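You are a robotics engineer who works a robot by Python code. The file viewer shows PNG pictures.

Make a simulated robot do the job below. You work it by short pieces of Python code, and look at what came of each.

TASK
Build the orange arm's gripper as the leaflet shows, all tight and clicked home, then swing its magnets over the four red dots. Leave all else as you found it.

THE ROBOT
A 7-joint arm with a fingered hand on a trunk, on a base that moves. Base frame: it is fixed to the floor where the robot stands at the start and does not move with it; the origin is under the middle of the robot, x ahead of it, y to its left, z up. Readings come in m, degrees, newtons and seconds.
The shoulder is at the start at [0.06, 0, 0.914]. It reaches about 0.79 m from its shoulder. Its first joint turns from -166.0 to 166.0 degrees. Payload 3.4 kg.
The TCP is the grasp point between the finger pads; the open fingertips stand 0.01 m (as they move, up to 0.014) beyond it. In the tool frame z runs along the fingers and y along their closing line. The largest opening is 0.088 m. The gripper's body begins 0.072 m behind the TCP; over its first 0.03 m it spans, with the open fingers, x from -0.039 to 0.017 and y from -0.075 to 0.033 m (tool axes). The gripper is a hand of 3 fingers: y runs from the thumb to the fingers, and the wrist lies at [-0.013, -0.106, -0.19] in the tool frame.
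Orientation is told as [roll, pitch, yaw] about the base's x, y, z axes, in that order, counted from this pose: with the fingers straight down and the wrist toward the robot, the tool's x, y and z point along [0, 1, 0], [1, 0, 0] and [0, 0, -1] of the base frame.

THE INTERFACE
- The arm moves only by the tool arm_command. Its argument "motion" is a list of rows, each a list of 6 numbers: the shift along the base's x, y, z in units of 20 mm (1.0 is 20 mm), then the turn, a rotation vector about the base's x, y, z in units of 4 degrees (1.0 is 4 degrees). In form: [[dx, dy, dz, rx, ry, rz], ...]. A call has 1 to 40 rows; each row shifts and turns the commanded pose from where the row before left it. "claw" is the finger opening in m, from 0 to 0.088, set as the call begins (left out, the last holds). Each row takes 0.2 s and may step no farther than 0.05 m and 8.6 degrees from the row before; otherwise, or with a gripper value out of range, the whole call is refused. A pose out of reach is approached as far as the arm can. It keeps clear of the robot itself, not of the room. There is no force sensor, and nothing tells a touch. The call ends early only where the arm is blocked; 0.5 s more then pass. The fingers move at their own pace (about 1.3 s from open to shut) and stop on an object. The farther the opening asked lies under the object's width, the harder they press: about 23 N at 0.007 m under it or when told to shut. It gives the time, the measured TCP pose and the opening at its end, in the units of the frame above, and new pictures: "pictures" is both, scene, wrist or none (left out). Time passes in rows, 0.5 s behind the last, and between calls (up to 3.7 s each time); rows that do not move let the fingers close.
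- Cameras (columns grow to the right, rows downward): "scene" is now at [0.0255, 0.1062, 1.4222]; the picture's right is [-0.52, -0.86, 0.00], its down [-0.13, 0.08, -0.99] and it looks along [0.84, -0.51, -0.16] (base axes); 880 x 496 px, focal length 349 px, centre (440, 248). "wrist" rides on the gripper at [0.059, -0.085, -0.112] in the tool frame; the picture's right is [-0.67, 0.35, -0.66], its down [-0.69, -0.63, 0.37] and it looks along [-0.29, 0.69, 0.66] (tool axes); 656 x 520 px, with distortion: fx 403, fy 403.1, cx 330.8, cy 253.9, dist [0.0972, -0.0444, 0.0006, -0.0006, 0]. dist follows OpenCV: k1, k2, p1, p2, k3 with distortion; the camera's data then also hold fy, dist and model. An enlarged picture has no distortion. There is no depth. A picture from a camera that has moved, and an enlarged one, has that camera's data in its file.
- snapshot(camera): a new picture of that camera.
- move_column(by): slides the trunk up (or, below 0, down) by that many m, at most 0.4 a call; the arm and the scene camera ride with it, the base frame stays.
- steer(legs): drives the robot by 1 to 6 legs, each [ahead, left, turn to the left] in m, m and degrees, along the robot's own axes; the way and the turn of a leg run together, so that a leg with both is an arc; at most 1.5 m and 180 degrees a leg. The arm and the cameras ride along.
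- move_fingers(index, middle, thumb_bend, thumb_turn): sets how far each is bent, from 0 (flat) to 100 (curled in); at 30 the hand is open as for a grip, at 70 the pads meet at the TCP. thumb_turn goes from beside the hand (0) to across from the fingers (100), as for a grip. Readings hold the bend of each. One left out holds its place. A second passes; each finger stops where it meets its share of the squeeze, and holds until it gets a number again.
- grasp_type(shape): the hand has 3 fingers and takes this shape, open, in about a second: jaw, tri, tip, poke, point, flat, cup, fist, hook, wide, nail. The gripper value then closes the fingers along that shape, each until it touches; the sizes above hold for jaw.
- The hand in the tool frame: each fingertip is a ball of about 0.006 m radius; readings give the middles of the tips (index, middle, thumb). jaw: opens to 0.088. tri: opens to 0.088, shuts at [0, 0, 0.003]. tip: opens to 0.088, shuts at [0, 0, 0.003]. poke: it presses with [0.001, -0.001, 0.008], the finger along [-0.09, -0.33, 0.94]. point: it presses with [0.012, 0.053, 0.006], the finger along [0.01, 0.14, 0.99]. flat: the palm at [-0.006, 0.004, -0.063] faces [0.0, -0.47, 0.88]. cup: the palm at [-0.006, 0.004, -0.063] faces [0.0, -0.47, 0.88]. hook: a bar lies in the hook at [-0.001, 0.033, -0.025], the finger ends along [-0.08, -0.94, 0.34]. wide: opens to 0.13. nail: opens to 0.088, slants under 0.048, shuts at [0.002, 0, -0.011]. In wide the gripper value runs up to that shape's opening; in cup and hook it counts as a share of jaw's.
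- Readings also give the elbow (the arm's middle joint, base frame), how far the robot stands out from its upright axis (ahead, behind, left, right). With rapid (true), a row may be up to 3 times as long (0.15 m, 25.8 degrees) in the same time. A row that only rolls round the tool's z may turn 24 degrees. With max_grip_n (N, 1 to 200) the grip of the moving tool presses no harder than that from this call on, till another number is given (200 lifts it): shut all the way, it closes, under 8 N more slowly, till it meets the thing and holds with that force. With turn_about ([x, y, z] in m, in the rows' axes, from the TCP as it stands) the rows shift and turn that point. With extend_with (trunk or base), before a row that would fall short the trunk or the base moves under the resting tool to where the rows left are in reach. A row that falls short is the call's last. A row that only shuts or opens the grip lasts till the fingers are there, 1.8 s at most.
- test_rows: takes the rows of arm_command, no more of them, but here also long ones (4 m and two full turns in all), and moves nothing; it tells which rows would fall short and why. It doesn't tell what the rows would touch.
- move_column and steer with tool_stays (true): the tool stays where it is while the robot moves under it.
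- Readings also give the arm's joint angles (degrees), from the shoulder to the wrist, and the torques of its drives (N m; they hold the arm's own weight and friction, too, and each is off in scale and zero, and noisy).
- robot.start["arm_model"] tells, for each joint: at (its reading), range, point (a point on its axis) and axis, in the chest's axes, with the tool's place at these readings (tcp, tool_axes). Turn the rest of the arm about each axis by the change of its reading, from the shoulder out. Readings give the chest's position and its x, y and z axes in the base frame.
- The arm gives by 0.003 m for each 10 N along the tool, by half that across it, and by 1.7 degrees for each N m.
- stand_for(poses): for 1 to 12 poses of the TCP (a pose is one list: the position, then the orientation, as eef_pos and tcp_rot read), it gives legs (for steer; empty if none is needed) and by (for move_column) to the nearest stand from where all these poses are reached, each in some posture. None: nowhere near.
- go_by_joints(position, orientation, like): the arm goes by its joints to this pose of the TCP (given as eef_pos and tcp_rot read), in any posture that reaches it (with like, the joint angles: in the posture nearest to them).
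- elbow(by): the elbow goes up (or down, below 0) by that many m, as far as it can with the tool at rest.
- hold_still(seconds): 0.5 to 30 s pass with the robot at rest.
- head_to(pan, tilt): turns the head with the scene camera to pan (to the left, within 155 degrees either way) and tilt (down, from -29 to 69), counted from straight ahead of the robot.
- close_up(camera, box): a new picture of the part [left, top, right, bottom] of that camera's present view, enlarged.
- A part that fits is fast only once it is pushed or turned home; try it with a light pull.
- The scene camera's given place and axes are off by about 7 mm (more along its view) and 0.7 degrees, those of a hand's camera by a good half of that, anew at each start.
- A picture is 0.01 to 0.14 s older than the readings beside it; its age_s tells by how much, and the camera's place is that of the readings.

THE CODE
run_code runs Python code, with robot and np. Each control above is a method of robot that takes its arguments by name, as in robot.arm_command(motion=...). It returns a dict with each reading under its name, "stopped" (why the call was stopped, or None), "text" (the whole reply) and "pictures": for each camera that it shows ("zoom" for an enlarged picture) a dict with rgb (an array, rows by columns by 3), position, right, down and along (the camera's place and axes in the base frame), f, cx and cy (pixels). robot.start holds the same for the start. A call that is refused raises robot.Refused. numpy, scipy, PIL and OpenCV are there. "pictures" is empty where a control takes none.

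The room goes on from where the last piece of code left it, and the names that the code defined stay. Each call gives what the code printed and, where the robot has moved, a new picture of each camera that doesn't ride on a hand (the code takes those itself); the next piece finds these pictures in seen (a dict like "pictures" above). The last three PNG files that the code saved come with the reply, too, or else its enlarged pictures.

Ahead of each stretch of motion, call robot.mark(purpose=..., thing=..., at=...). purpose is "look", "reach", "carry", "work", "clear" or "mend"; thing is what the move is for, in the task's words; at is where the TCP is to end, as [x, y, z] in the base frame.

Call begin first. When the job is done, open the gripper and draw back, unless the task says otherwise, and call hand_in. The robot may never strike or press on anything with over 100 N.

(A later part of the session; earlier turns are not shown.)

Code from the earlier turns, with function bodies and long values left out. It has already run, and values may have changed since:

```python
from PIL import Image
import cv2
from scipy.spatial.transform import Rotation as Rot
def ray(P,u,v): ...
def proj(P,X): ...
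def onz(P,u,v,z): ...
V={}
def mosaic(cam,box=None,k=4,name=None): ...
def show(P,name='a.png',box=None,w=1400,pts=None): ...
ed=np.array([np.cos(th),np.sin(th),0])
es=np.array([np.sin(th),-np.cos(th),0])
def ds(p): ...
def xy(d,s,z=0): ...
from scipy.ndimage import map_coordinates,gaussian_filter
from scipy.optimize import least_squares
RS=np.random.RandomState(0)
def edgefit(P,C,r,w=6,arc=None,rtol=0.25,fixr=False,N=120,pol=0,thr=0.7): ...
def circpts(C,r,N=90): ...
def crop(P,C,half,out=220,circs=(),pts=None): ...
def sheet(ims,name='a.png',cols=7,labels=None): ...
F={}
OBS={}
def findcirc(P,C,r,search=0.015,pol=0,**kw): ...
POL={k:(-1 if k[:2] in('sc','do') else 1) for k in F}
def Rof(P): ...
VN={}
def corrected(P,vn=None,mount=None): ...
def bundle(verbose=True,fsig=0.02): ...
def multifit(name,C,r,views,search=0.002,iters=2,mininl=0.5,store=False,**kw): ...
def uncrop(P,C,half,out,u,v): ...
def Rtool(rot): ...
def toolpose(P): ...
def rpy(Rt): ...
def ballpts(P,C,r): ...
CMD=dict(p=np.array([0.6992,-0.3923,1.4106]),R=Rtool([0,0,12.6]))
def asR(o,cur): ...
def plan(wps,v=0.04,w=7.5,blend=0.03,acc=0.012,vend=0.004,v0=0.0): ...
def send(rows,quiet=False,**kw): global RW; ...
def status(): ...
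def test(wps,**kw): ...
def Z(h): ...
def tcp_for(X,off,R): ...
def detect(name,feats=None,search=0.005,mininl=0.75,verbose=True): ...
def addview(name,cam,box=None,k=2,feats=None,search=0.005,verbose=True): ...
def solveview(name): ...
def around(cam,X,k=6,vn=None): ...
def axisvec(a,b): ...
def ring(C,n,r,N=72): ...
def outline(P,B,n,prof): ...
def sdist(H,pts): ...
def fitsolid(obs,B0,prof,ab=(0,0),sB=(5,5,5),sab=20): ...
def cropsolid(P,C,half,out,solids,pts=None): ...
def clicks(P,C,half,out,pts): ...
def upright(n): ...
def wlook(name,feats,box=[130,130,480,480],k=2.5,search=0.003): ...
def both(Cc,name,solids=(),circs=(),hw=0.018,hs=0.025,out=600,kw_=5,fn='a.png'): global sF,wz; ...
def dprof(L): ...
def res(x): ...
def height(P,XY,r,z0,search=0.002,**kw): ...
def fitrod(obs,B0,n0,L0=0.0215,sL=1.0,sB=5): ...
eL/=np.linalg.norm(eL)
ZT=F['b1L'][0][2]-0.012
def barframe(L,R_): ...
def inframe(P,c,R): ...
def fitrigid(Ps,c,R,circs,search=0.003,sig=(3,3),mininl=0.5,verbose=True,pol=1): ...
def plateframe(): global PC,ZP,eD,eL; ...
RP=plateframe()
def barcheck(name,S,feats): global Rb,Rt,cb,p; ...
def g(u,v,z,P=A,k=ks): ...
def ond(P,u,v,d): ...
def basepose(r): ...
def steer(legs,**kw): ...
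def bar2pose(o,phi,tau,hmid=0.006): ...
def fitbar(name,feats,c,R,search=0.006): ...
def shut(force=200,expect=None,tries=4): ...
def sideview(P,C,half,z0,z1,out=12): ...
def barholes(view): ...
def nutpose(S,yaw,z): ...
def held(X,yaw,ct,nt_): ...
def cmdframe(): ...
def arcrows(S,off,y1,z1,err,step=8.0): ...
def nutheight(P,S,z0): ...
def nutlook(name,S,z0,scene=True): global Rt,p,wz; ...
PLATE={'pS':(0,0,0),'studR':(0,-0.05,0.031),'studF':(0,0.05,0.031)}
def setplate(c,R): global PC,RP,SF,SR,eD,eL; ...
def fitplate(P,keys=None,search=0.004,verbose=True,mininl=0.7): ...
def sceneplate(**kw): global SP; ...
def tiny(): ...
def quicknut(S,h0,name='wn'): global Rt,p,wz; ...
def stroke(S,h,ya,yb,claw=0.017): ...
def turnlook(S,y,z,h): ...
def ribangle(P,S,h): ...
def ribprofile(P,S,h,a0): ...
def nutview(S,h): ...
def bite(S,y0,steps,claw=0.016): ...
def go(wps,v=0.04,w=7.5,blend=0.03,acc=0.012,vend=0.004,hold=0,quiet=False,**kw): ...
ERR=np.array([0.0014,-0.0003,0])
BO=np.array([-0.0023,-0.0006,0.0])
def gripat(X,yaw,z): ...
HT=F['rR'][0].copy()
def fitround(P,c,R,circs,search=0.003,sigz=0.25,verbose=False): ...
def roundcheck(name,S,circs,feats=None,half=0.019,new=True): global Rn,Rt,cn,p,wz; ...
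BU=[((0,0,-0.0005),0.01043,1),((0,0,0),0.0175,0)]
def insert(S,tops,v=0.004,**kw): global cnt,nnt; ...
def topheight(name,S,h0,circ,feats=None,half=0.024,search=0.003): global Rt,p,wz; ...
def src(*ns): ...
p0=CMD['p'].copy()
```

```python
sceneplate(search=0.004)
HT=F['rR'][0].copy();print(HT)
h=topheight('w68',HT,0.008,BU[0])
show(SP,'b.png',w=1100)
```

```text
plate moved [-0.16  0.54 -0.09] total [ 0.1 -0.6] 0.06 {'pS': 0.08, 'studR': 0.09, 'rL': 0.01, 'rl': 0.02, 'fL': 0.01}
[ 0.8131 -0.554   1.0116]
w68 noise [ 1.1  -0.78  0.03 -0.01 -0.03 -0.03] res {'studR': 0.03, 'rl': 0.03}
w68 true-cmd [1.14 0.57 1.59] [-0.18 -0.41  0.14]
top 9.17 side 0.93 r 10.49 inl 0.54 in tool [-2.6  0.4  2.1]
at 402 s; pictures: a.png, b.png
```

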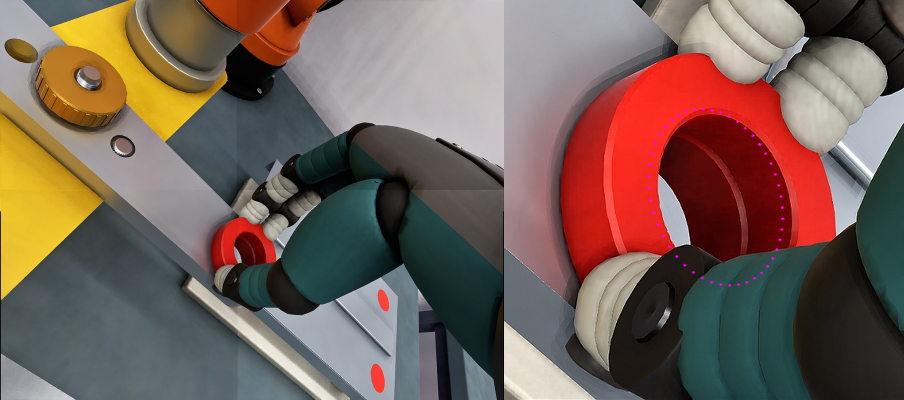

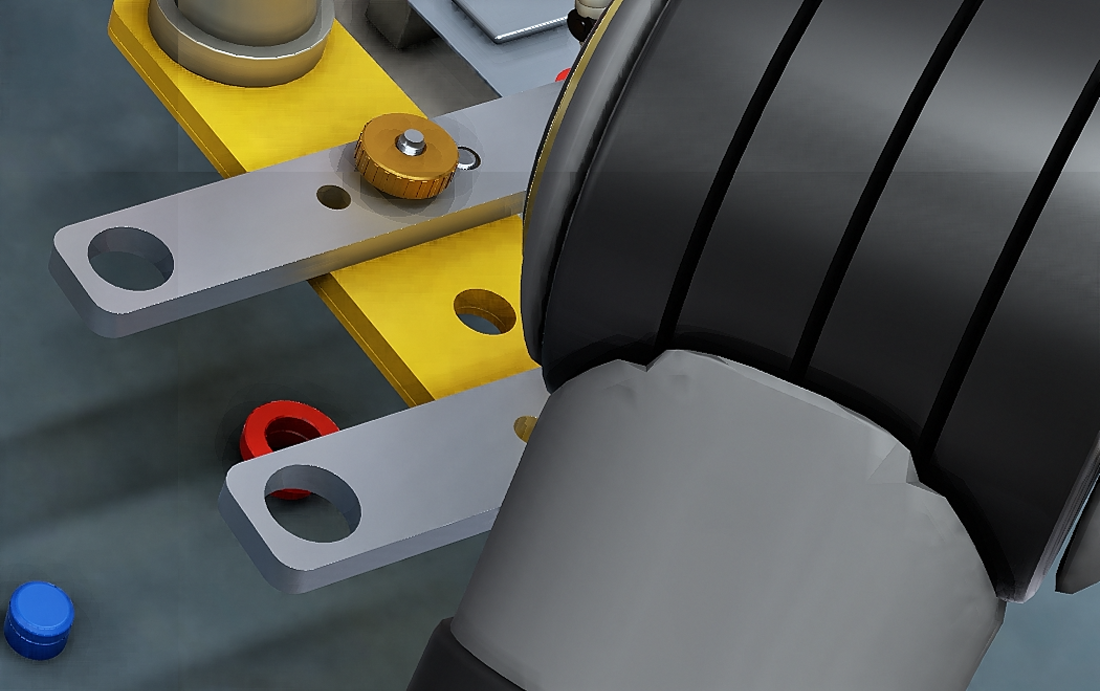

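```python
DOTS=['dot1','dot2','dot3','dot4']
print({k:POL.get(k) for k in F})
h=topheight('w69',HT,0.008,BU[0],feats=['studR','rl']+DOTS)
```

```text
{'b1L': 1, 'b1l': 1, 'b1c': 1, 'b1r': 1, 'b1R': 1, 'b2F': 1, 'b2f': 1, 'b2c': 1, 'b2n': 1, 'b2N': 1, 'pD_rear': 1, 'pS': 1, 'dot1': 0, 'red4': 1, 'red3': 1, 'red2': 1, 'red1': 1, 'nutL': 1, 'nutR': 1, 'sc1': -1, 'sc2': -1, 'sc3': -1, 'sc4': -1, 'pD_front': 1, 'dw1': -1, 'dw2': -1, 'studR': 0, 'dot2': None, 'dot3': None, 'dot4': None, 'studF': 0, 'rL': 1, 'rR': 1, 'rl': 1, 'fL': 1, 'fl': 1, 'fR': 1}
w69 noise [ 1.63 -0.74 -0.46  0.07  0.03  0.04] res {'studR': 0.04, 'rl': 0.02, 'dot2': 0.14, 'dot3': 0.03}
w69 true-cmd [1.63 0.88 0.95] [-0.11 -0.36  0.22]
top 8.91 side 0.38 r 10.35 inl 0.65 in tool [-2.9 -0.2  1.7]
at 402 s; pictures: a.png
```

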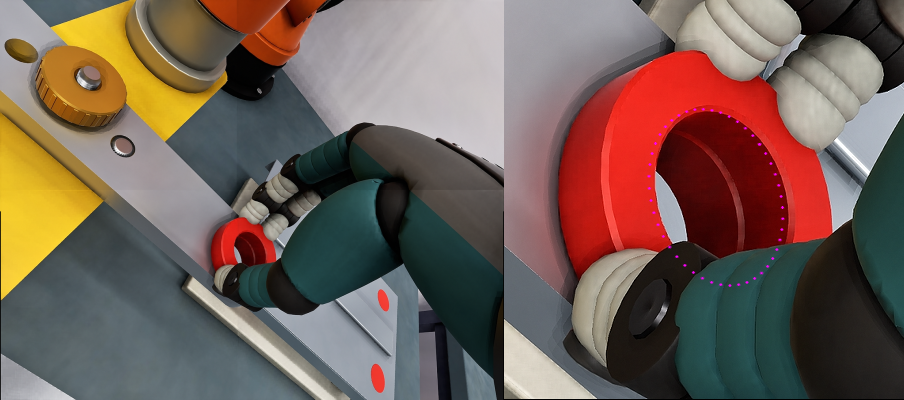

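```python
a_=np.array(PLATE['rL']);b_=np.array(PLATE['rR']);PLATE['rr']=tuple((a_+b_)/2+(b_-a_)/8)
a_=np.array(PLATE['fL']);b_=np.array(PLATE['fR']);PLATE['fr']=tuple((a_+b_)/2+(b_-a_)/8)
for k in('rr','fr'): F[k]=[np.zeros(3),0.00535];POL[k]=1
setplate(PC,RP)
def reheight(name,S,h0,circ,feats):
    for k in [k for k in OBS if k[0]==name]: OBS.pop(k)
    detect(name,feats,0.003,mininl=0.6,verbose=False);solveview(name);P=V[name];C,r,pol=circ
    o=findcirc(P,S+Z(h0+C[2]),r,0.003,pol=pol,rtol=0.04)
    oo,d=ray(P,*o['uv']);t=((S[:2]-oo[:2])@d[:2])/(d[:2]@d[:2]);X=oo+t*d;h=(X[2]-S[2]-C[2])
    print('   top',round(h*1e3,2),'side',round(np.linalg.norm(X[:2]-S[:2])*1e3,2),'r',round(o['r']*1e3,2),'inl',round(o['inl'],2))
FE=['studR','rl','rr']+DOTS
for n_ in('w63','w64','w65','w66','w69'): reheight(n_,HT,0.009,BU[0],FE)
go([CMD['p']+Z(0.003)],v=0.0015,acc=0.002,vend=0.0015)
h=topheight('w70',HT,0.010,BU[0],feats=FE)
```

```text
w63 noise [ 0.5   0.9  -0.25 -0.02 -0.01 -0.06] res {'studR': 0.04, 'rl': 0.05, 'rr': 0.08, 'dot2': 0.05, 'dot3': 0.06}
   top 11.25 side 0.46 r 10.51 inl 0.69
w64 noise [ 0.11 -0.18  0.19  0.   -0.02  0.07] res {'studR': 0.05, 'rl': 0.04, 'rr': 0.01, 'dot2': 0.06, 'dot3': 0.04}
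   top 8.58 side 0.33 r 10.39 inl 0.65
w65 noise [ 0.39 -0.19  0.07  0.06  0.04  0.01] res {'studR': 0.03, 'rl': 0.03, 'rr': 0.02, 'dot2': 0.12, 'dot3': 0.04}
   top 8.33 side 0.51 r 10.63 inl 0.57
w66 noise [ 1.72 -0.73 -0.64  0.07  0.04  0.04] res {'studR': 0.03, 'rl': 0.02, 'rr': 0.03, 'dot2': 0.14, 'dot3': 0.02}
   top 9.14 side 0.15 r 10.37 inl 0.71
w69 noise [ 1.65 -0.74 -0.45  0.07  0.03  0.04] res {'studR': 0.05, 'rl': 0.03, 'rr': 0.04, 'dot2': 0.14, 'dot3': 0.03}
   top 8.8 side 0.48 r 10.36 inl 0.55
t 402.8 cmd [ 0.811  -0.552   1.0242] [-1.2  0.1 12.3] | eef-cmd [2.  1.  0.8] cam-cmd [1.  0.3 1.8] [-0.15 -0.26  0.17] gap 0.0239 bend [59.0, 58.0, 59.0, 100.0]
   q [48.7, 32.1, -17.5, 80.8, 50.0, 58.4, -86.2] tq [1.24, -10.91, -1.16, -5.54, 0.24, -0.23, 0.16] trunk 0.023 tips [[5.4, 17.8, 4.1], [-9.5, 19.4, 2.9], [-0.6, -19.2, 1.9]]
w70 noise [ 0.57  0.25 -0.82  0.04 -0.01  0.06] res {'studR': 0.05, 'rl': 0.02, 'rr': 0.03, 'dot2': 0.05, 'dot3': 0.03}
w70 true-cmd [1.61 0.7  0.95] [-0.11 -0.27  0.23]
top 12.13 side 0.4 r 10.1 inl 0.62 in tool [-2.7 -0.1  1.5]
at 403 s; pictures: scene, a.png
```

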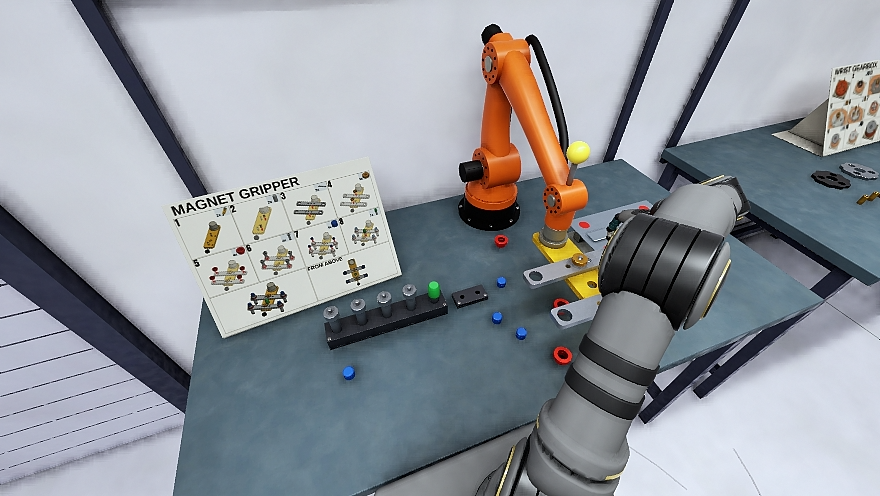

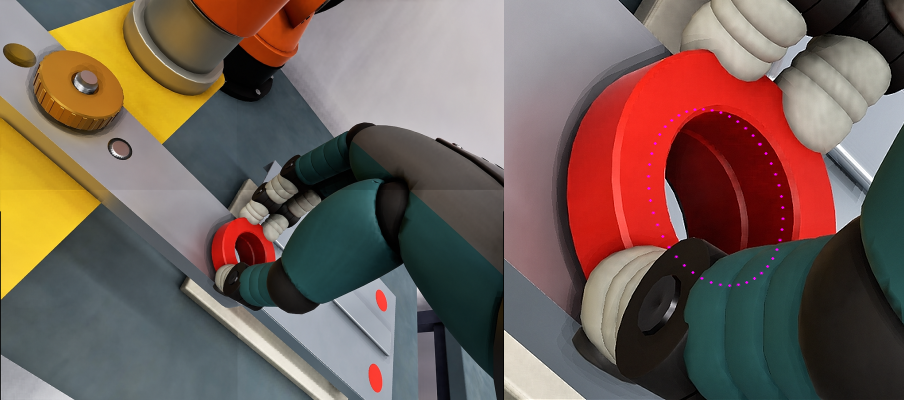

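```python
def flat(P,C,half,z,res=0.00008):
    g_=np.arange(-half,half,res);X=np.r_[C[:2],z][None,None,:]+g_[None,:,None]*(-eL)-g_[:,None,None]*eD
    q=proj(P,X.reshape(-1,3)).reshape(len(g_),len(g_),2).astype(np.float32)
    return cv2.remap(P['rgb'],q[...,0],q[...,1],cv2.INTER_CUBIC)
for n_ in ('w60','w61','w62','w64','w65','w66','w67','w68','w69'):
    for k in [k for k in OBS if k[0]==n_]: OBS.pop(k)
    detect(n_,FE,0.003,mininl=0.6,verbose=False)
    if not any(v==n_ for v,_ in OBS): continue
    solveview(n_);P=V[n_]
    if n_ in('w60','w61','w62'):
        o=findcirc(P,HT,0.01335,0.003,pol=1,rtol=0.05)
        if o: print('   hole',((o['C']-HT)@np.c_[-eL,eD]*1e3).round(2),round(o['r']*1e3,2),round(o['inl'],2))
        continue
    for r_,dz,pol in((0.01043,-0.0005,1),(0.0175,0,0)):
        o=findcirc(P,HT+Z(0.008+dz),r_,0.003,pol=pol,rtol=0.03,fixr=True)
        if o: print('   r',r_,((o['C']-HT)@np.c_[-eL,eD]*1e3).round(2),round(o['inl'],2))
sheet([flat(V[n_],HT,0.024,HT[2]+0.008,0.0001) for n_ in('w64','w65','w66','w67')],'a.png',2,['w64','w65','w66','w67'])
print(((V['w66']['position']-HT)@np.c_[-eL,eD,[0,0,1]]*1e3).round(1))
```

```text
w61 noise [-0.14 -0.4   0.46  0.02 -0.01 -0.07] res {'studR': 0.05, 'rl': 0.09, 'rr': 0.03, 'dot2': 0.08, 'dot3': 0.05}
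   hole [-0.14  0.04] 13.22 0.37
w62 noise [ 0.78  1.29 -1.09  0.01 -0.01  0.03] res {'studR': 0.04, 'rl': 0.04, 'rr': 0.07, 'dot2': 0.04, 'dot3': 0.04}
   hole [-3.61  0.18] 13.53 0.21
w64 noise [ 0.11 -0.18  0.19  0.   -0.02  0.07] res {'studR': 0.05, 'rl': 0.04, 'rr': 0.01, 'dot2': 0.06, 'dot3': 0.04}
   r 0.01043 [0.57 0.28] 0.67
   r 0.0175 [-0.28  0.08] 0.47
w65 noise [ 0.39 -0.19  0.07  0.06  0.04  0.01] res {'studR': 0.03, 'rl': 0.03, 'rr': 0.02, 'dot2': 0.12, 'dot3': 0.04}
   r 0.01043 [0.52 0.3 ] 0.52
   r 0.0175 [-0.36 -0.17] 0.48
w66 noise [ 1.72 -0.74 -0.64  0.07  0.04  0.04] res {'studR': 0.04, 'rl': 0.02, 'rr': 0.03, 'dot2': 0.15, 'dot3': 0.02}
   r 0.01043 [0.55 1.04] 0.75
   r 0.0175 [-0.25  1.13] 0.37
w67 noise [ 1.65 -0.73 -0.45  0.07  0.03  0.04] res {'studR': 0.04, 'rl': 0.02, 'rr': 0.04, 'dot2': 0.14, 'dot3': 0.03}
   r 0.01043 [0.85 0.38] 0.56
   r 0.0175 [-0.05  0.06] 0.4
w68 noise [ 1.65 -0.73 -0.46  0.07  0.03  0.04] res {'studR': 0.05, 'rl': 0.02, 'rr': 0.04, 'dot2': 0.14, 'dot3': 0.03}
   r 0.01043 [0.85 0.39] 0.56
   r 0.0175 [-0.06  0.05] 0.39
w69 noise [ 1.65 -0.73 -0.45  0.07  0.03  0.04] res {'studR': 0.04, 'rl': 0.02, 'rr': 0.04, 'dot2': 0.14, 'dot3': 0.03}
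   r 0.01043 [0.85 0.39] 0.55
   r 0.0175 [-0.04  0.08] 0.42
[-65.3 -90.8 120.6]
at 403 s; pictures: a.png
```

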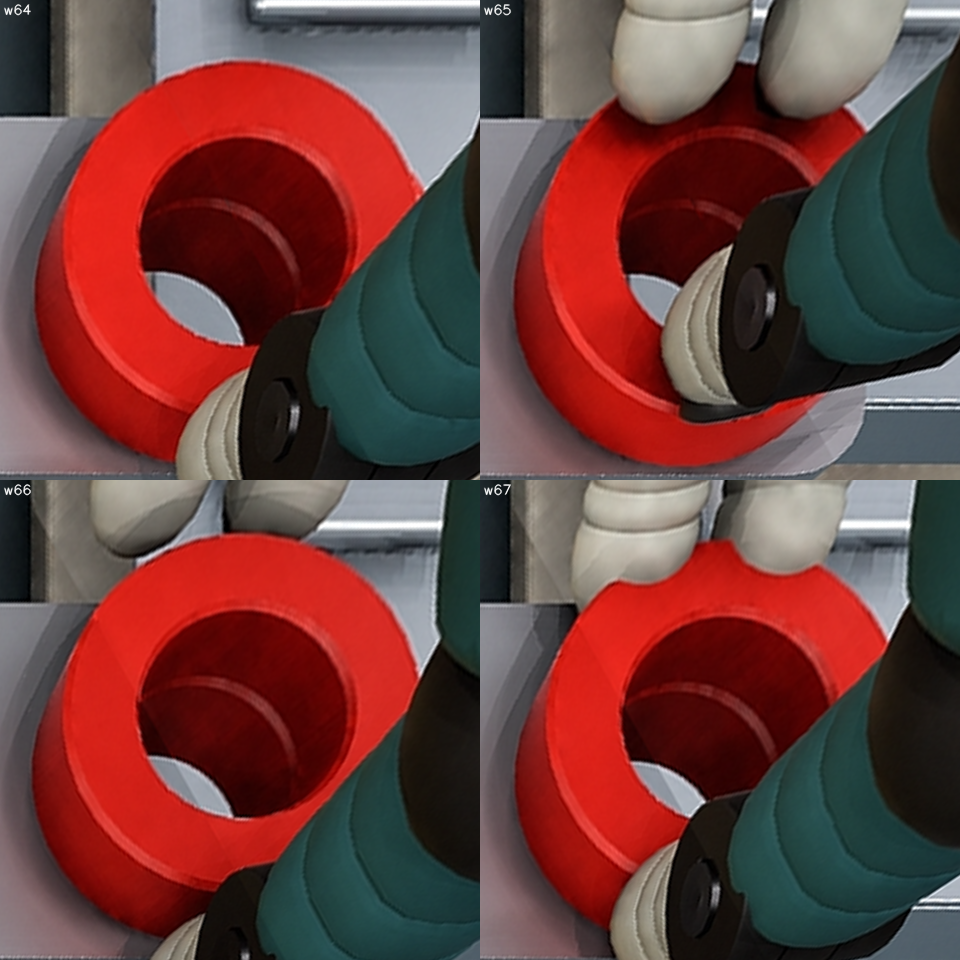

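```python
SA=corrected(mosaic('scene',[440,120,620,260],6),VN['s40'])
show(SA,'a.png',w=1300)
def ballfit(P,X,R,col):
    u,v=proj(P,X)[0];rp=P['f']*R/np.linalg.norm(X-P['position']);m=int(rp*1.8)
    l,t=max(int(u)-m,0),max(int(v)-m,0);sub=P['rgb'][t:int(v)+m,l:int(u)+m].astype(int)
    M=col(sub).astype(np.uint8);M=cv2.morphologyEx(M,cv2.MORPH_OPEN,np.ones((3,3),np.uint8))
    cs,_=cv2.findContours(M,cv2.RETR_EXTERNAL,cv2.CHAIN_APPROX_NONE);c=max(cs,key=cv2.contourArea)[:,0]+[l,t]
    D=np.array([ray(P,*q)[1] for q in c]);d0=D.mean(0);d0/=np.linalg.norm(d0)
    def res(x):
        n=x[:3]/np.linalg.norm(x[:3]);return np.r_[(np.arccos(np.clip(D@n,-1,1))-x[3])*P['f'],np.linalg.norm(x[:3])-1]
    o=least_squares(res,np.r_[d0,rp/P['f']],loss='cauchy');n=o.x[:3]/np.linalg.norm(o.x[:3])
    return np.array(P['position']),n,o.x[3]+0.5/P['f'],np.median(np.abs(o.fun))
yel=lambda s:(s[...,0]>150)&(s[...,1]>140)&(s[...,1]-s[...,2]>40)&(s[...,0]-s[...,1]<45)
YK=xy(0.305,0.793,1.213);rays=[]
for nm,P in [('now',SA)]+[(k,V[k]) for k in V if k[0]=='s']:
    try:
        u,v=proj(P,YK)[0];H,W=P['rgb'].shape[:2]
        if not(30<u<W-30 and 30<v<H-30): continue
        o,n,a,e=ballfit(P,YK,0.02,yel);t=(YK-o)@n
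        print(nm,o.round(3),'pt',ds(o+t*n).round(4),'r',round(np.sin(a)*t*1e3,2),'e',round(e,2),round(P['f']));rays.append((nm,o,n))
    except Exception as ex: print(nm,ex)
print(ds(PC),np.degrees(np.arctan2(eD@es,eD@ed)))
```

```text
now [ 0.345 -0.114  1.536] pt [0.3035 0.7948 1.2133] r 19.85 e 0.52 2092
[0.1609 0.7915 0.9996] 0.4247798528408636
at 403 s; pictures: a.png
```

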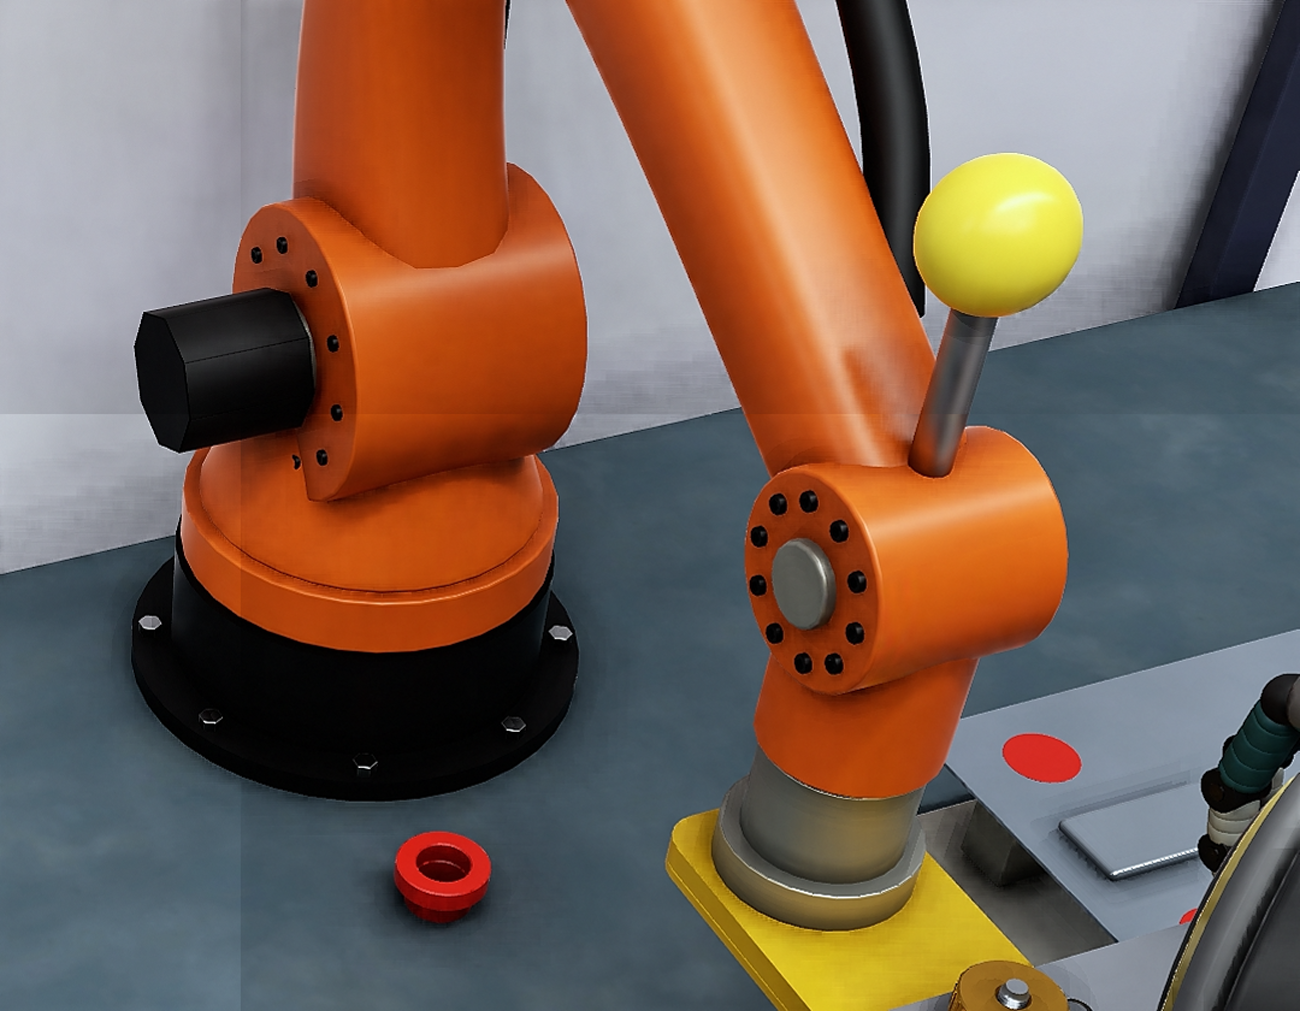

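```python
sc_=SA['rgb'].shape[1]/1300
def cfit(pts,z,P=SA,s=sc_):
    X=np.array([ds(onz(P,(u+.5)*s-.5,(v+.5)*s-.5,z))[:2] for u,v in pts])
    o=least_squares(lambda x:np.linalg.norm(X-x[:2],axis=1)-x[2],[*(X.mean(0)+[0.03,0]),0.05]);return o.x.round(4),(o.fun*1e3).round(1)
for z in (0.012,0.016,0.02): print(z,cfit([(150,622),(211,716),(365,763),(514,724),(561,633)],ZT+z))
o=findcirc(SA,xy(0.607,0.797,ZT),0.098,0.012,pol=1,rtol=0.08)
print(o and (ds(o['C']),o['r'],o['inl']))
for r0 in (0.094,0.098,0.102):
  o=edgefit(SA,xy(0.607,0.797,ZT),r0,w=25,arc=(0,75),pol=1,rtol=0.1);print(o and (ds(o['C']).round(4),round(o['r'],4),o['inl']))
o=edgefit(SA,xy(0.303,0.793,ZP),0.033,w=12,arc=(0,75),pol=0,rtol=0.1);print(o and (ds(o['C']).round(4),round(o['r'],4),o['inl']))
o=findcirc(SA,xy(0.303,0.793,ZP+0.012),0.032,0.004,rtol=0.1);print(o and (ds(o['C']).round(4),round(o['r'],4),o['inl']))
print([ds(F[k][0]).round(4) for k in DOTS])
print({k:ds(F[k][0]).round(4) for k in ('red2','red3','red4')},BO)
```

```text
0.012 (array([0.6031, 0.7959, 0.0874]), array([ 0.2, -0.5,  0.7, -0.4,  0.1]))
0.016 (array([0.5986, 0.7933, 0.0869]), array([ 0.2, -0.5,  0.7, -0.4,  0.1]))
0.02 (array([0.5941, 0.7907, 0.0863]), array([ 0.2, -0.5,  0.7, -0.4,  0.1]))
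(array([0.6009, 0.7942, 0.8597]), np.float64(0.09475047703757301), np.float64(0.525))
(array([0.6008, 0.7942, 0.8597]), np.float64(0.0947), np.float64(1.0))
(array([0.6008, 0.7942, 0.8597]), np.float64(0.0947), np.float64(1.0))
(array([0.6008, 0.7942, 0.8597]), np.float64(0.0947), np.float64(1.0))
(array([0.3009, 0.7923, 0.9996]), np.float64(0.0308), np.float64(1.0))
(array([0.2976, 0.786 , 1.0116]), np.float64(0.0328), np.float64(0.26666666666666666))
[array([0.3828, 0.9644, 0.9238]), array([0.3812, 1.1644, 0.9238]), array([0.2813, 1.1636, 0.9238]), array([0.2828, 0.9636, 0.9238])]
{'red2': array([0.0988, 0.7142, 0.8793]), 'red3': array([0.2052, 0.7848, 0.8793]), 'red4': array([0.4516, 0.7579, 0.8793])} [-0.0023 -0.0006  0.    ]
at 403 s; pictures: none, as the robot has not moved
```

```python
BA=xy(0.6008,0.7942);FL0=xy(0.3009,0.7923);YK=FL0+Z(1.216)
print(rpy(CMD['R']),np.degrees(np.arctan2(ed[1],ed[0])))
H0=np.degrees(np.arctan2(ed[1],ed[0]))
def RT(rel,tilt=0): return Rtool([0,-tilt,H0+rel])
def rotz(X,C,a): return C*[1,1,0]+Rot.from_euler('z',a,degrees=True).as_matrix()@(X-C*[1,1,0])
YO=np.array([-0.002,0,0.0])
Rk=RT(-55,30);pk=YK-Rk@YO-ERR
robot.mark(purpose='carry',thing='first red bush',at=[float(x) for x in CMD['p']-Z(0.0035)])
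go([CMD['p']-Z(0.0035)],v=0.002,acc=0.002,vend=0.002,quiet=True)
robot.mark(purpose='reach',thing="orange arm's yellow knob",at=[float(x) for x in pk])
wps=[CMD['p']+Z(0.03),(xy(0.195,0.86,1.13),RT(-15,8)),(xy(0.20,0.765,1.25),RT(-45,25)),(pk-Rk[:,2]*0.075,Rk),(pk-Rk[:,2]*0.04,Rk)]
rows=[[0.]*6]*2+plan(wps,v=0.04,blend=0.03)
t=robot.test_rows(motion=rows)['text'];print(len(rows),t)
if t.startswith('every row'):
    send(rows,claw=0.06,max_grip_n=200)
    show(RW['rgb'],'a.png',w=900)
```

```text
[-1.1514  0.1212 12.2988] 12.7
16 every row is in reach
fingertips at the last pose, as now bent (base frame): [[0.883, -0.428, 1.257], [0.874, -0.44, 1.258], [0.856, -0.411, 1.24]]
t 408.6 cmd [ 0.8654 -0.4215  1.2506] [  0.  -30.  -42.3] | eef-cmd [ 0.7  2.  -0. ] cam-cmd [0.7 2.3 0. ] [-0.23 -0.05  0.08] gap 0.0602 bend [43.0, 43.0, 43.0, 99.0]
   q [87.3, -9.5, 56.0, 100.1, -40.0, 28.2, 53.4] tq [0.73, -3.04, -1.44, -5.87, -0.24, -0.57, 0.26] trunk 0.023 tips [[5.3, 35.4, 2.5], [-10.4, 36.1, 3.0], [-0.6, -36.6, 3.4]]
at 409 s; pictures: scene, a.png
```

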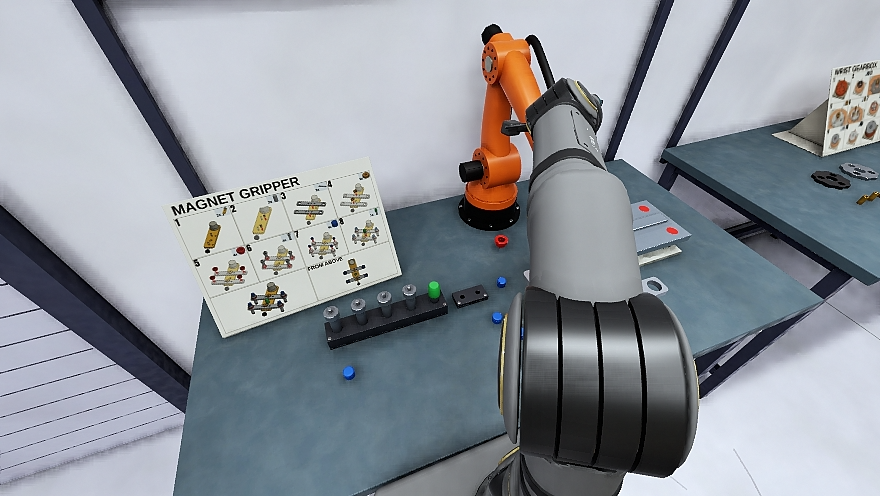

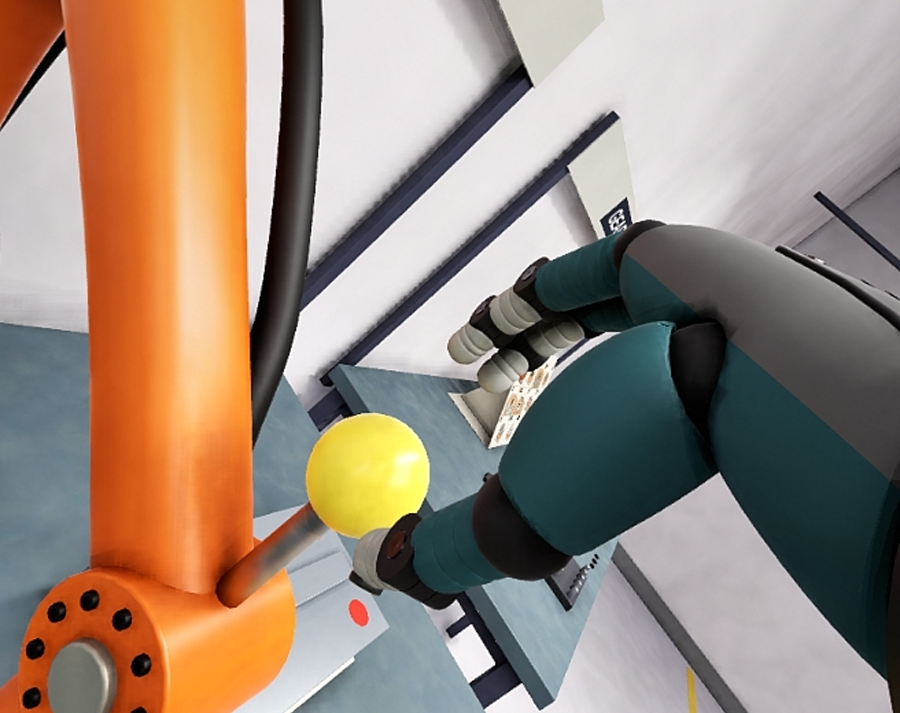

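```python
wz=around('wrist',YK,3.5)
o,n,a,e=ballfit(wz,YK,0.02,lambda s:(s[...,0]>150)&(s[...,1]>140)&(s[...,1]-s[...,2]>30)&(s[...,0]-s[...,1]<40))
print(e,ds(o+n*((YK-o)@n)),np.sin(a)*((YK-o)@n))
A=np.zeros((3,3));b=np.zeros(3)
for o_,n_ in [(o,n),rays[0][1:]]:
    M=np.eye(3)-np.outer(n_,n_);A+=M;b+=M@o_
X=np.linalg.solve(A,b);print(ds(X),np.linalg.norm(X-o)*np.sin(a))
Image.fromarray(crop(wz,YK,0.03,300,pts=[YK])).save('a.png')
```

```text
4.059384655462642 [0.3011 0.7923 1.2161] 0.01815277505925969
[0.301  0.7924 1.2155] 0.018183892495319535
at 409 s; pictures: a.png
```

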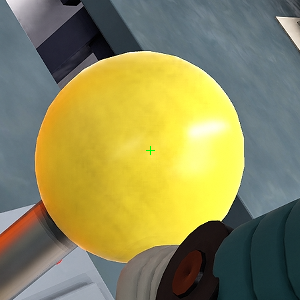

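```python
def ballfit2(P,X,R,w=0.004):
    o=np.array(P['position']);n=X-o;dist=np.linalg.norm(n);n/=dist;al=np.arcsin(R/dist)
    img=gaussian_filter(P['rgb'].astype(float),(1,1,0))
    for ww in (w,w/3):
        u=np.cross(n,[0,0,1.]);u/=np.linalg.norm(u);v=np.cross(n,u);ph=np.linspace(0,2*np.pi,120,endpoint=False)
        aa=al+np.linspace(-ww,ww,121)/dist;E=np.cos(ph)[:,None]*u+np.sin(ph)[:,None]*v
        D=np.cos(aa)[None,:,None]*n+np.sin(aa)[None,:,None]*E[:,None,:];q=proj(P,o+D.reshape(-1,3)).reshape(120,121,2)
        I=np.stack([map_coordinates(img[...,c],[q[...,1],q[...,0]],order=1,mode='nearest') for c in range(3)],-1)
        g_=np.linalg.norm(I[:,4:]-I[:,:-4],axis=-1);k=g_.argmax(1)+2;a_=aa[k]
        best=None
        for _ in range(300):
            i=RS.choice(120,3,replace=False);M=np.c_[np.ones(120),np.cos(ph),np.sin(ph)]
            try: x=np.linalg.solve(M[i],a_[i])
            except Exception: continue
            inl=np.abs(M@x-a_)*dist<0.0003
            if best is None or inl.sum()>best.sum(): best=inl
        x=np.linalg.lstsq(M[best],a_[best],rcond=None)[0];al=x[0];n=n+x[1]*u+x[2]*v;n/=np.linalg.norm(n)
    return o,n,al,best.mean()
def meet(rs):
    A=np.zeros((3,3));b=np.zeros(3)
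    for o_,n_ in rs:
        M=np.eye(3)-np.outer(n_,n_);A+=M;b+=M@o_
    return np.linalg.solve(A,b)
r1=ballfit2(wz,YK,0.02);r2=ballfit2(SA,YK,0.02);X=meet([r1[:2],r2[:2]])
print(ds(X),[(round(np.linalg.norm(X-r[0])*np.sin(r[2])*1e3,2),r[3],round(np.linalg.norm(np.cross(X-r[0],r[1]))*1e3,2)) for r in (r1,r2)])
print([ds(r[0]+r[1]*0.02/np.sin(r[2])) for r in (r1,r2)])
p,Rt=toolpose(wz);print(Rt.T@(r1[0]+r1[1]*0.02/np.sin(r1[2])-p));tiny()
```

```text
[0.3015 0.7927 1.2141] [(np.float64(20.02), np.float64(0.875), np.float64(0.37)), (np.float64(19.92), np.float64(0.975), np.float64(0.37))]
[array([0.3014, 0.7924, 1.2138]), array([0.3034, 0.7946, 1.2131])]
[-0.0031  0.001   0.0432]
at 409 s; pictures: t.png
```

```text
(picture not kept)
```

```python
YK=xy(0.3014,0.7925,1.214)
pk=CMD['p']+Rt@(np.array([-0.0031,0.001,0.0432])-YO)
robot.mark(purpose='reach',thing="orange arm's yellow knob",at=[float(x) for x in pk])
go([pk],v=0.016,acc=0.008,quiet=True)
send([[0.]*6]*3,claw=0.028)
pk0,Rk0=CMD['p'].copy(),CMD['R'].copy()
def swingwp(p0,R0,C,angs,err=ERR): return [(rotz(p0+err,C,a)-err,Rot.from_euler('z',a,degrees=True).as_matrix()@R0) for a in angs]
robot.mark(purpose='work',thing='orange arm (part swing to uncover the bushes)',at=[float(x) for x in swingwp(pk0,Rk0,BA,[30])[0][0]])
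test(swingwp(pk0,Rk0,BA,np.arange(1,31)),v=0.015,blend=0)
go(swingwp(pk0,Rk0,BA,np.arange(1,7)),v=0.008,acc=0.004,blend=0)
wz=around('wrist',rotz(YK,BA,6),3.5);r1=ballfit2(wz,rotz(YK,BA,6),0.02);X=r1[0]+r1[1]*0.02/np.sin(r1[2]);p,Rt=toolpose(wz)
print(r1[3],(ds(X)-ds(rotz(YK,BA,6)))*1e3,Rt.T@(X-p)*1e3)
show(RW['rgb'],'a.png',w=800)
```

```text
t 411.9 cmd [ 0.8813 -0.4376  1.2138] [  0.  -30.  -42.3] | eef-cmd [2.4 1.5 0.2] cam-cmd [1.3 1.9 0.5] [-0.28 -0.16  0.05] gap 0.0316 bend [56.0, 56.0, 55.0, 100.0]
   q [92.9, -0.7, 65.3, 101.9, -62.2, 28.0, 71.0] tq [0.93, -3.54, -0.46, -6.13, -0.33, -0.34, 0.2] trunk 0.023 tips [[5.2, 21.0, 3.3], [-9.6, 22.0, 3.0], [0.0, -24.8, 2.0]]
12 every row is in reach
fingertips at the last pose, as now bent (base frame): [[0.976, -0.572, 1.221], [0.973, -0.587, 1.222], [0.935, -0.568, 1.2]]
t 413.5 cmd [ 0.8897 -0.4676  1.2138] [  0.  -30.  -36.3] | eef-cmd [ 1.6  4.2 -0.6] cam-cmd [ 2.3  3.6 -0.6] [ 0.05 -0.1   0.11] gap 0.0302 bend [59.0, 60.0, 55.0, 100.0]
   q [100.6, 5.8, 69.9, 99.4, -60.3, 21.5, 60.6] tq [2.84, -4.24, -1.24, -8.71, -0.76, -0.7, 0.19] trunk 0.023 tips [[5.2, 18.0, 2.4], [-8.9, 18.4, 2.9], [0.6, -25.7, 2.6]]
0.6083333333333333 [ 0.7676 -5.6865  0.4815] [ 0.1348 -3.1015 -3.2467]
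at 414 s; pictures: scene, a.png
```

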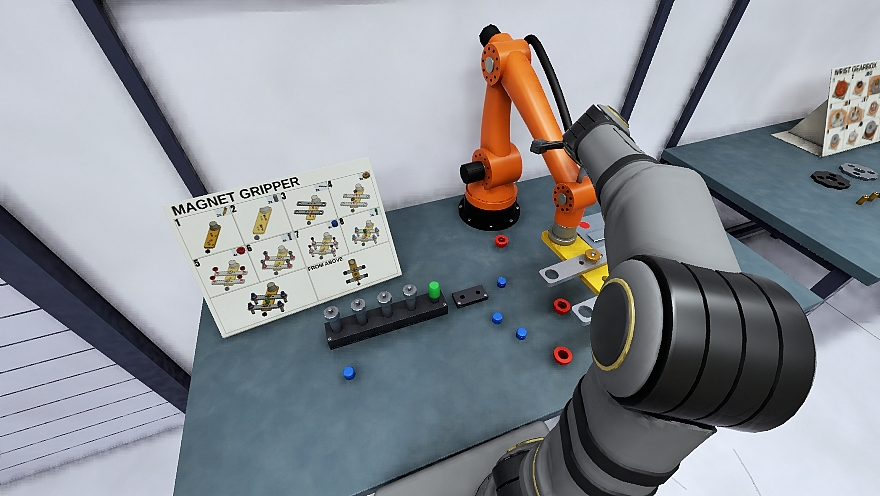

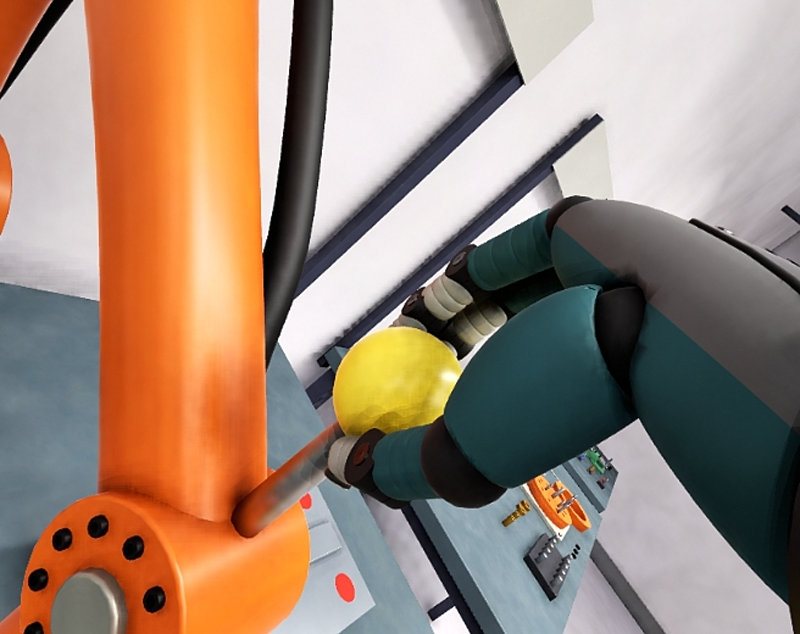

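```python
go(swingwp(pk0,Rk0,BA,np.arange(7,32)),v=0.016,acc=0.005,blend=0)
wz=around('wrist',rotz(YK,BA,30),3.5);r1=ballfit2(wz,rotz(YK,BA,30),0.02,w=0.007);X=r1[0]+r1[1]*0.02/np.sin(r1[2]);p,Rt=toolpose(wz)
print(r1[3],(ds(X)-ds(rotz(YK,BA,30)))*1e3,Rt.T@(X-p)*1e3)
show(RW['rgb'],'a.png',w=800)
```

```text
t 416.3 cmd [ 0.9564 -0.5779  1.2138] [  0.  -30.  -11.3] | eef-cmd [ 2.   1.1 -1.7] cam-cmd [ 0.1  0.2 -1.9] [ 0.2  -0.2  -0.16] gap 0.0313 bend [59.0, 60.0, 55.0, 100.0]
   q [86.6, 57.8, 84.9, 54.7, -51.9, 37.6, -8.7] tq [1.03, -12.76, 5.39, -5.17, -0.28, -2.03, 0.09] trunk 0.023 tips [[5.2, 18.0, 2.4], [-9.4, 18.2, 1.4], [0.5, -25.8, 2.3]]
0.5416666666666666 [-0.4672  2.4832 -0.1175] [ 0.0905 -3.0174 -4.1288]
at 416 s; pictures: scene, a.png
```

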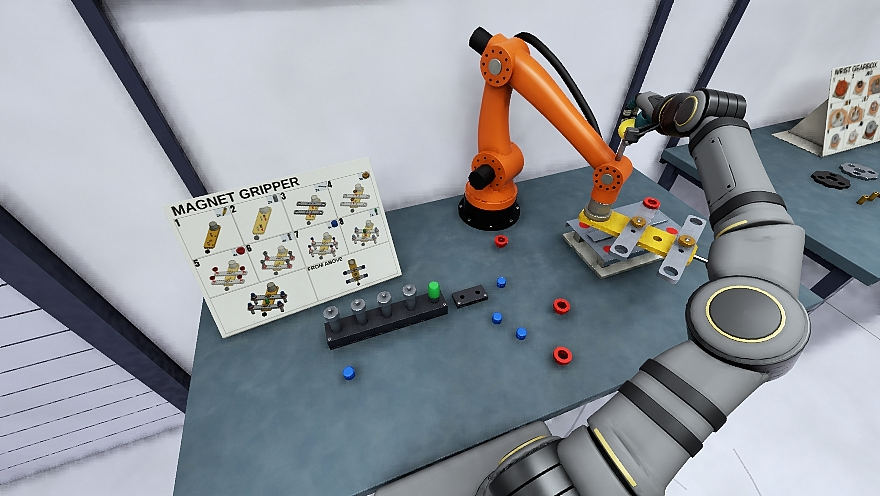

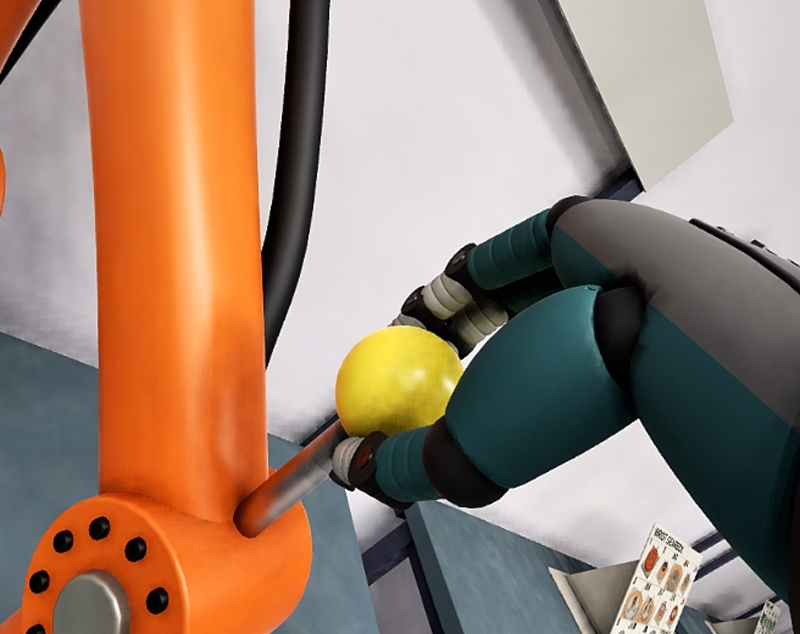

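```python
setplate(rotz(PC,BA,30.45),Rot.from_euler('z',30.45,degrees=True).as_matrix()@RP)
def platebox(vn,m=22):
    P=corrected(dict(robot.snapshot(camera='scene')['pictures']['scene'],cam='scene'),vn)
    q=proj(P,np.array([F[k][0] for k in PLATE]));return [max(q[:,0].min()-m,0),max(q[:,1].min()-m,0),min(q[:,0].max()+m,880),min(q[:,1].max()+m,496)]
SV='s40'
def sceneplate(**kw):
    global SP
    SP=corrected(mosaic('scene',platebox(VN[SV]),6),VN[SV]);fitplate(SP,**kw)
sceneplate(search=0.006,keys=['pS','studR','studF','rL','rl','fL','fl','fR','rr','fr'],mininl=0.6)
show(SP,'a.png',w=1100,pts=proj(SP,np.array([F[k][0] for k in PLATE])))
SB=corrected(mosaic('scene',[315,225,585,385],6),VN[SV])
for k in ('sc1','sc2','sc3','sc4','red2','red3','red4'):
    o=findcirc(SB,F[k][0],F[k][1],0.004,pol=POL[k],rtol=0.1);print(k,o and (((o['C']-F[k][0])*1e3).round(2),round(o['r']*1e3,2),round(o['inl'],2)))
print({k:ds(F[k][0]).round(4) for k in PLATE})
```

```text
plate moved [-1.67  1.55 -0.27] total [ 105.3 -203.8] 30.24 {'pS': 0.02, 'studR': 0.15, 'studF': 0.15, 'rL': 0.09, 'rl': 0.05, 'fL': 0.04, 'fl': 0.03, 'fR': 0.03, 'rr': 3.52, 'fr': 3.21}
sc1 (array([ 0.02, -0.07,  0.  ]), np.float64(3.51), np.float64(1.0))
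sc2 (array([ 0.  , -0.06,  0.  ]), np.float64(3.55), np.float64(1.0))
sc3 (array([-0.02, -0.1 ,  0.  ]), np.float64(3.53), np.float64(1.0))
sc4 (array([ 0.05, -0.14,  0.  ]), np.float64(3.53), np.float64(1.0))
red2 (array([-0.03, -0.03,  0.  ]), np.float64(10.36), np.float64(1.0))
red3 (array([-0.08,  0.02,  0.  ]), np.float64(10.34), np.float64(0.99))
red4 (array([-0.1 , -0.03,  0.  ]), np.float64(10.31), np.float64(1.0))
{'pS': array([0.2189, 1.0129, 0.9996]), 'studR': array([0.2624, 0.9881, 1.0306]), 'studF': array([0.1755, 1.0377, 1.0306]), 'rL': array([0.2125, 0.9014, 1.0116]), 'rl': array([0.2496, 0.9666, 1.0116]), 'fL': array([0.1271, 0.9502, 1.0116]), 'fl': array([0.1635, 1.0158, 1.0116]), 'rR': array([0.3116, 1.0752, 1.0116]), 'fR': array([0.2243, 1.125 , 1.0116]), 'rr': array([0.2744, 1.0101, 1.0116]), 'fr': array([0.1878, 1.0595, 1.0116])}
at 416 s; pictures: a.png
```

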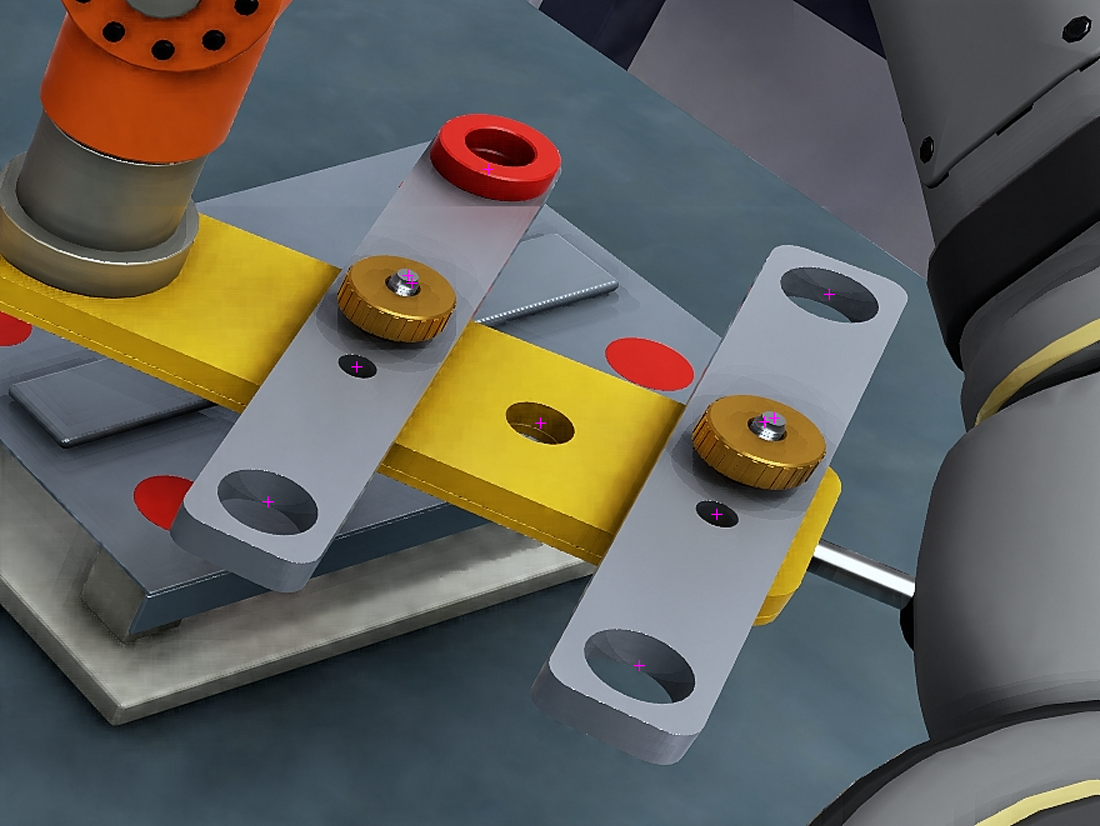

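```python
V['sB']=SB
PK=['pS','studR','studF','rL','rl','fL','fl','fR']
pg,Rg=gripat(F['red2'][0],H0,ZT+0.0190);pg=pg-ERR
robot.mark(purpose='reach',thing='second red bush',at=[float(x) for x in pg])
wps=[CMD['p']-CMD['R'][:,2]*0.06,(xy(0.20,0.80,1.19),RT(-8,10)),(pg+Z(0.13)+0.01*ed,Rg),(pg+Z(0.05),Rg),(pg,Rg)]
rows=[[0.]*6]*2+plan(wps,v=0.042,blend=0.03,vend=0.003)
t=robot.test_rows(motion=rows)['text'];print(len(rows),t)
if t.startswith('every row'):
    send(rows,claw=0.056)
    p,Rt=wlook('w71',['red2','red3','red4'],box=[0,0,656,520],k=1.9,search=0.003)
    print(Rt.T@(F['red2'][0]+Z(0.0005)-p)*1e3)
    show(V['w71'],'a.png',w=800)
```

```text
20 every row is in reach
fingertips at the last pose, as now bent (base frame): [[0.683, -0.392, 0.876], [0.686, -0.406, 0.877], [0.641, -0.407, 0.876]]
t 422.9 cmd [ 0.6646 -0.4023  0.8787] [ 0.  -0.  12.7] | eef-cmd [2.2 1.2 0.4] cam-cmd [1.4 1.5 1.5] [-0.06 -0.39  0.07] gap 0.0537 bend [45.0, 45.0, 46.0, 100.0]
   q [96.9, 17.5, 33.1, 140.7, 72.3, 25.6, -133.5] tq [0.97, -5.64, 1.03, -2.96, 0.19, 0.2, 0.16] trunk 0.023 tips [[4.6, 33.5, 3.4], [-8.9, 33.6, 3.5], [0.1, -34.8, 2.1]]
w71 noise [ 0.09 -0.14 -0.89 -0.    0.08 -0.04] res {'red2': 0.01, 'red4': 0.07}
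w71 true-cmd [1.33 1.28 0.52] [-0.06 -0.31  0.04]
[-3.8594 -0.8761 -0.5131]
at 423 s; pictures: scene, a.png
```

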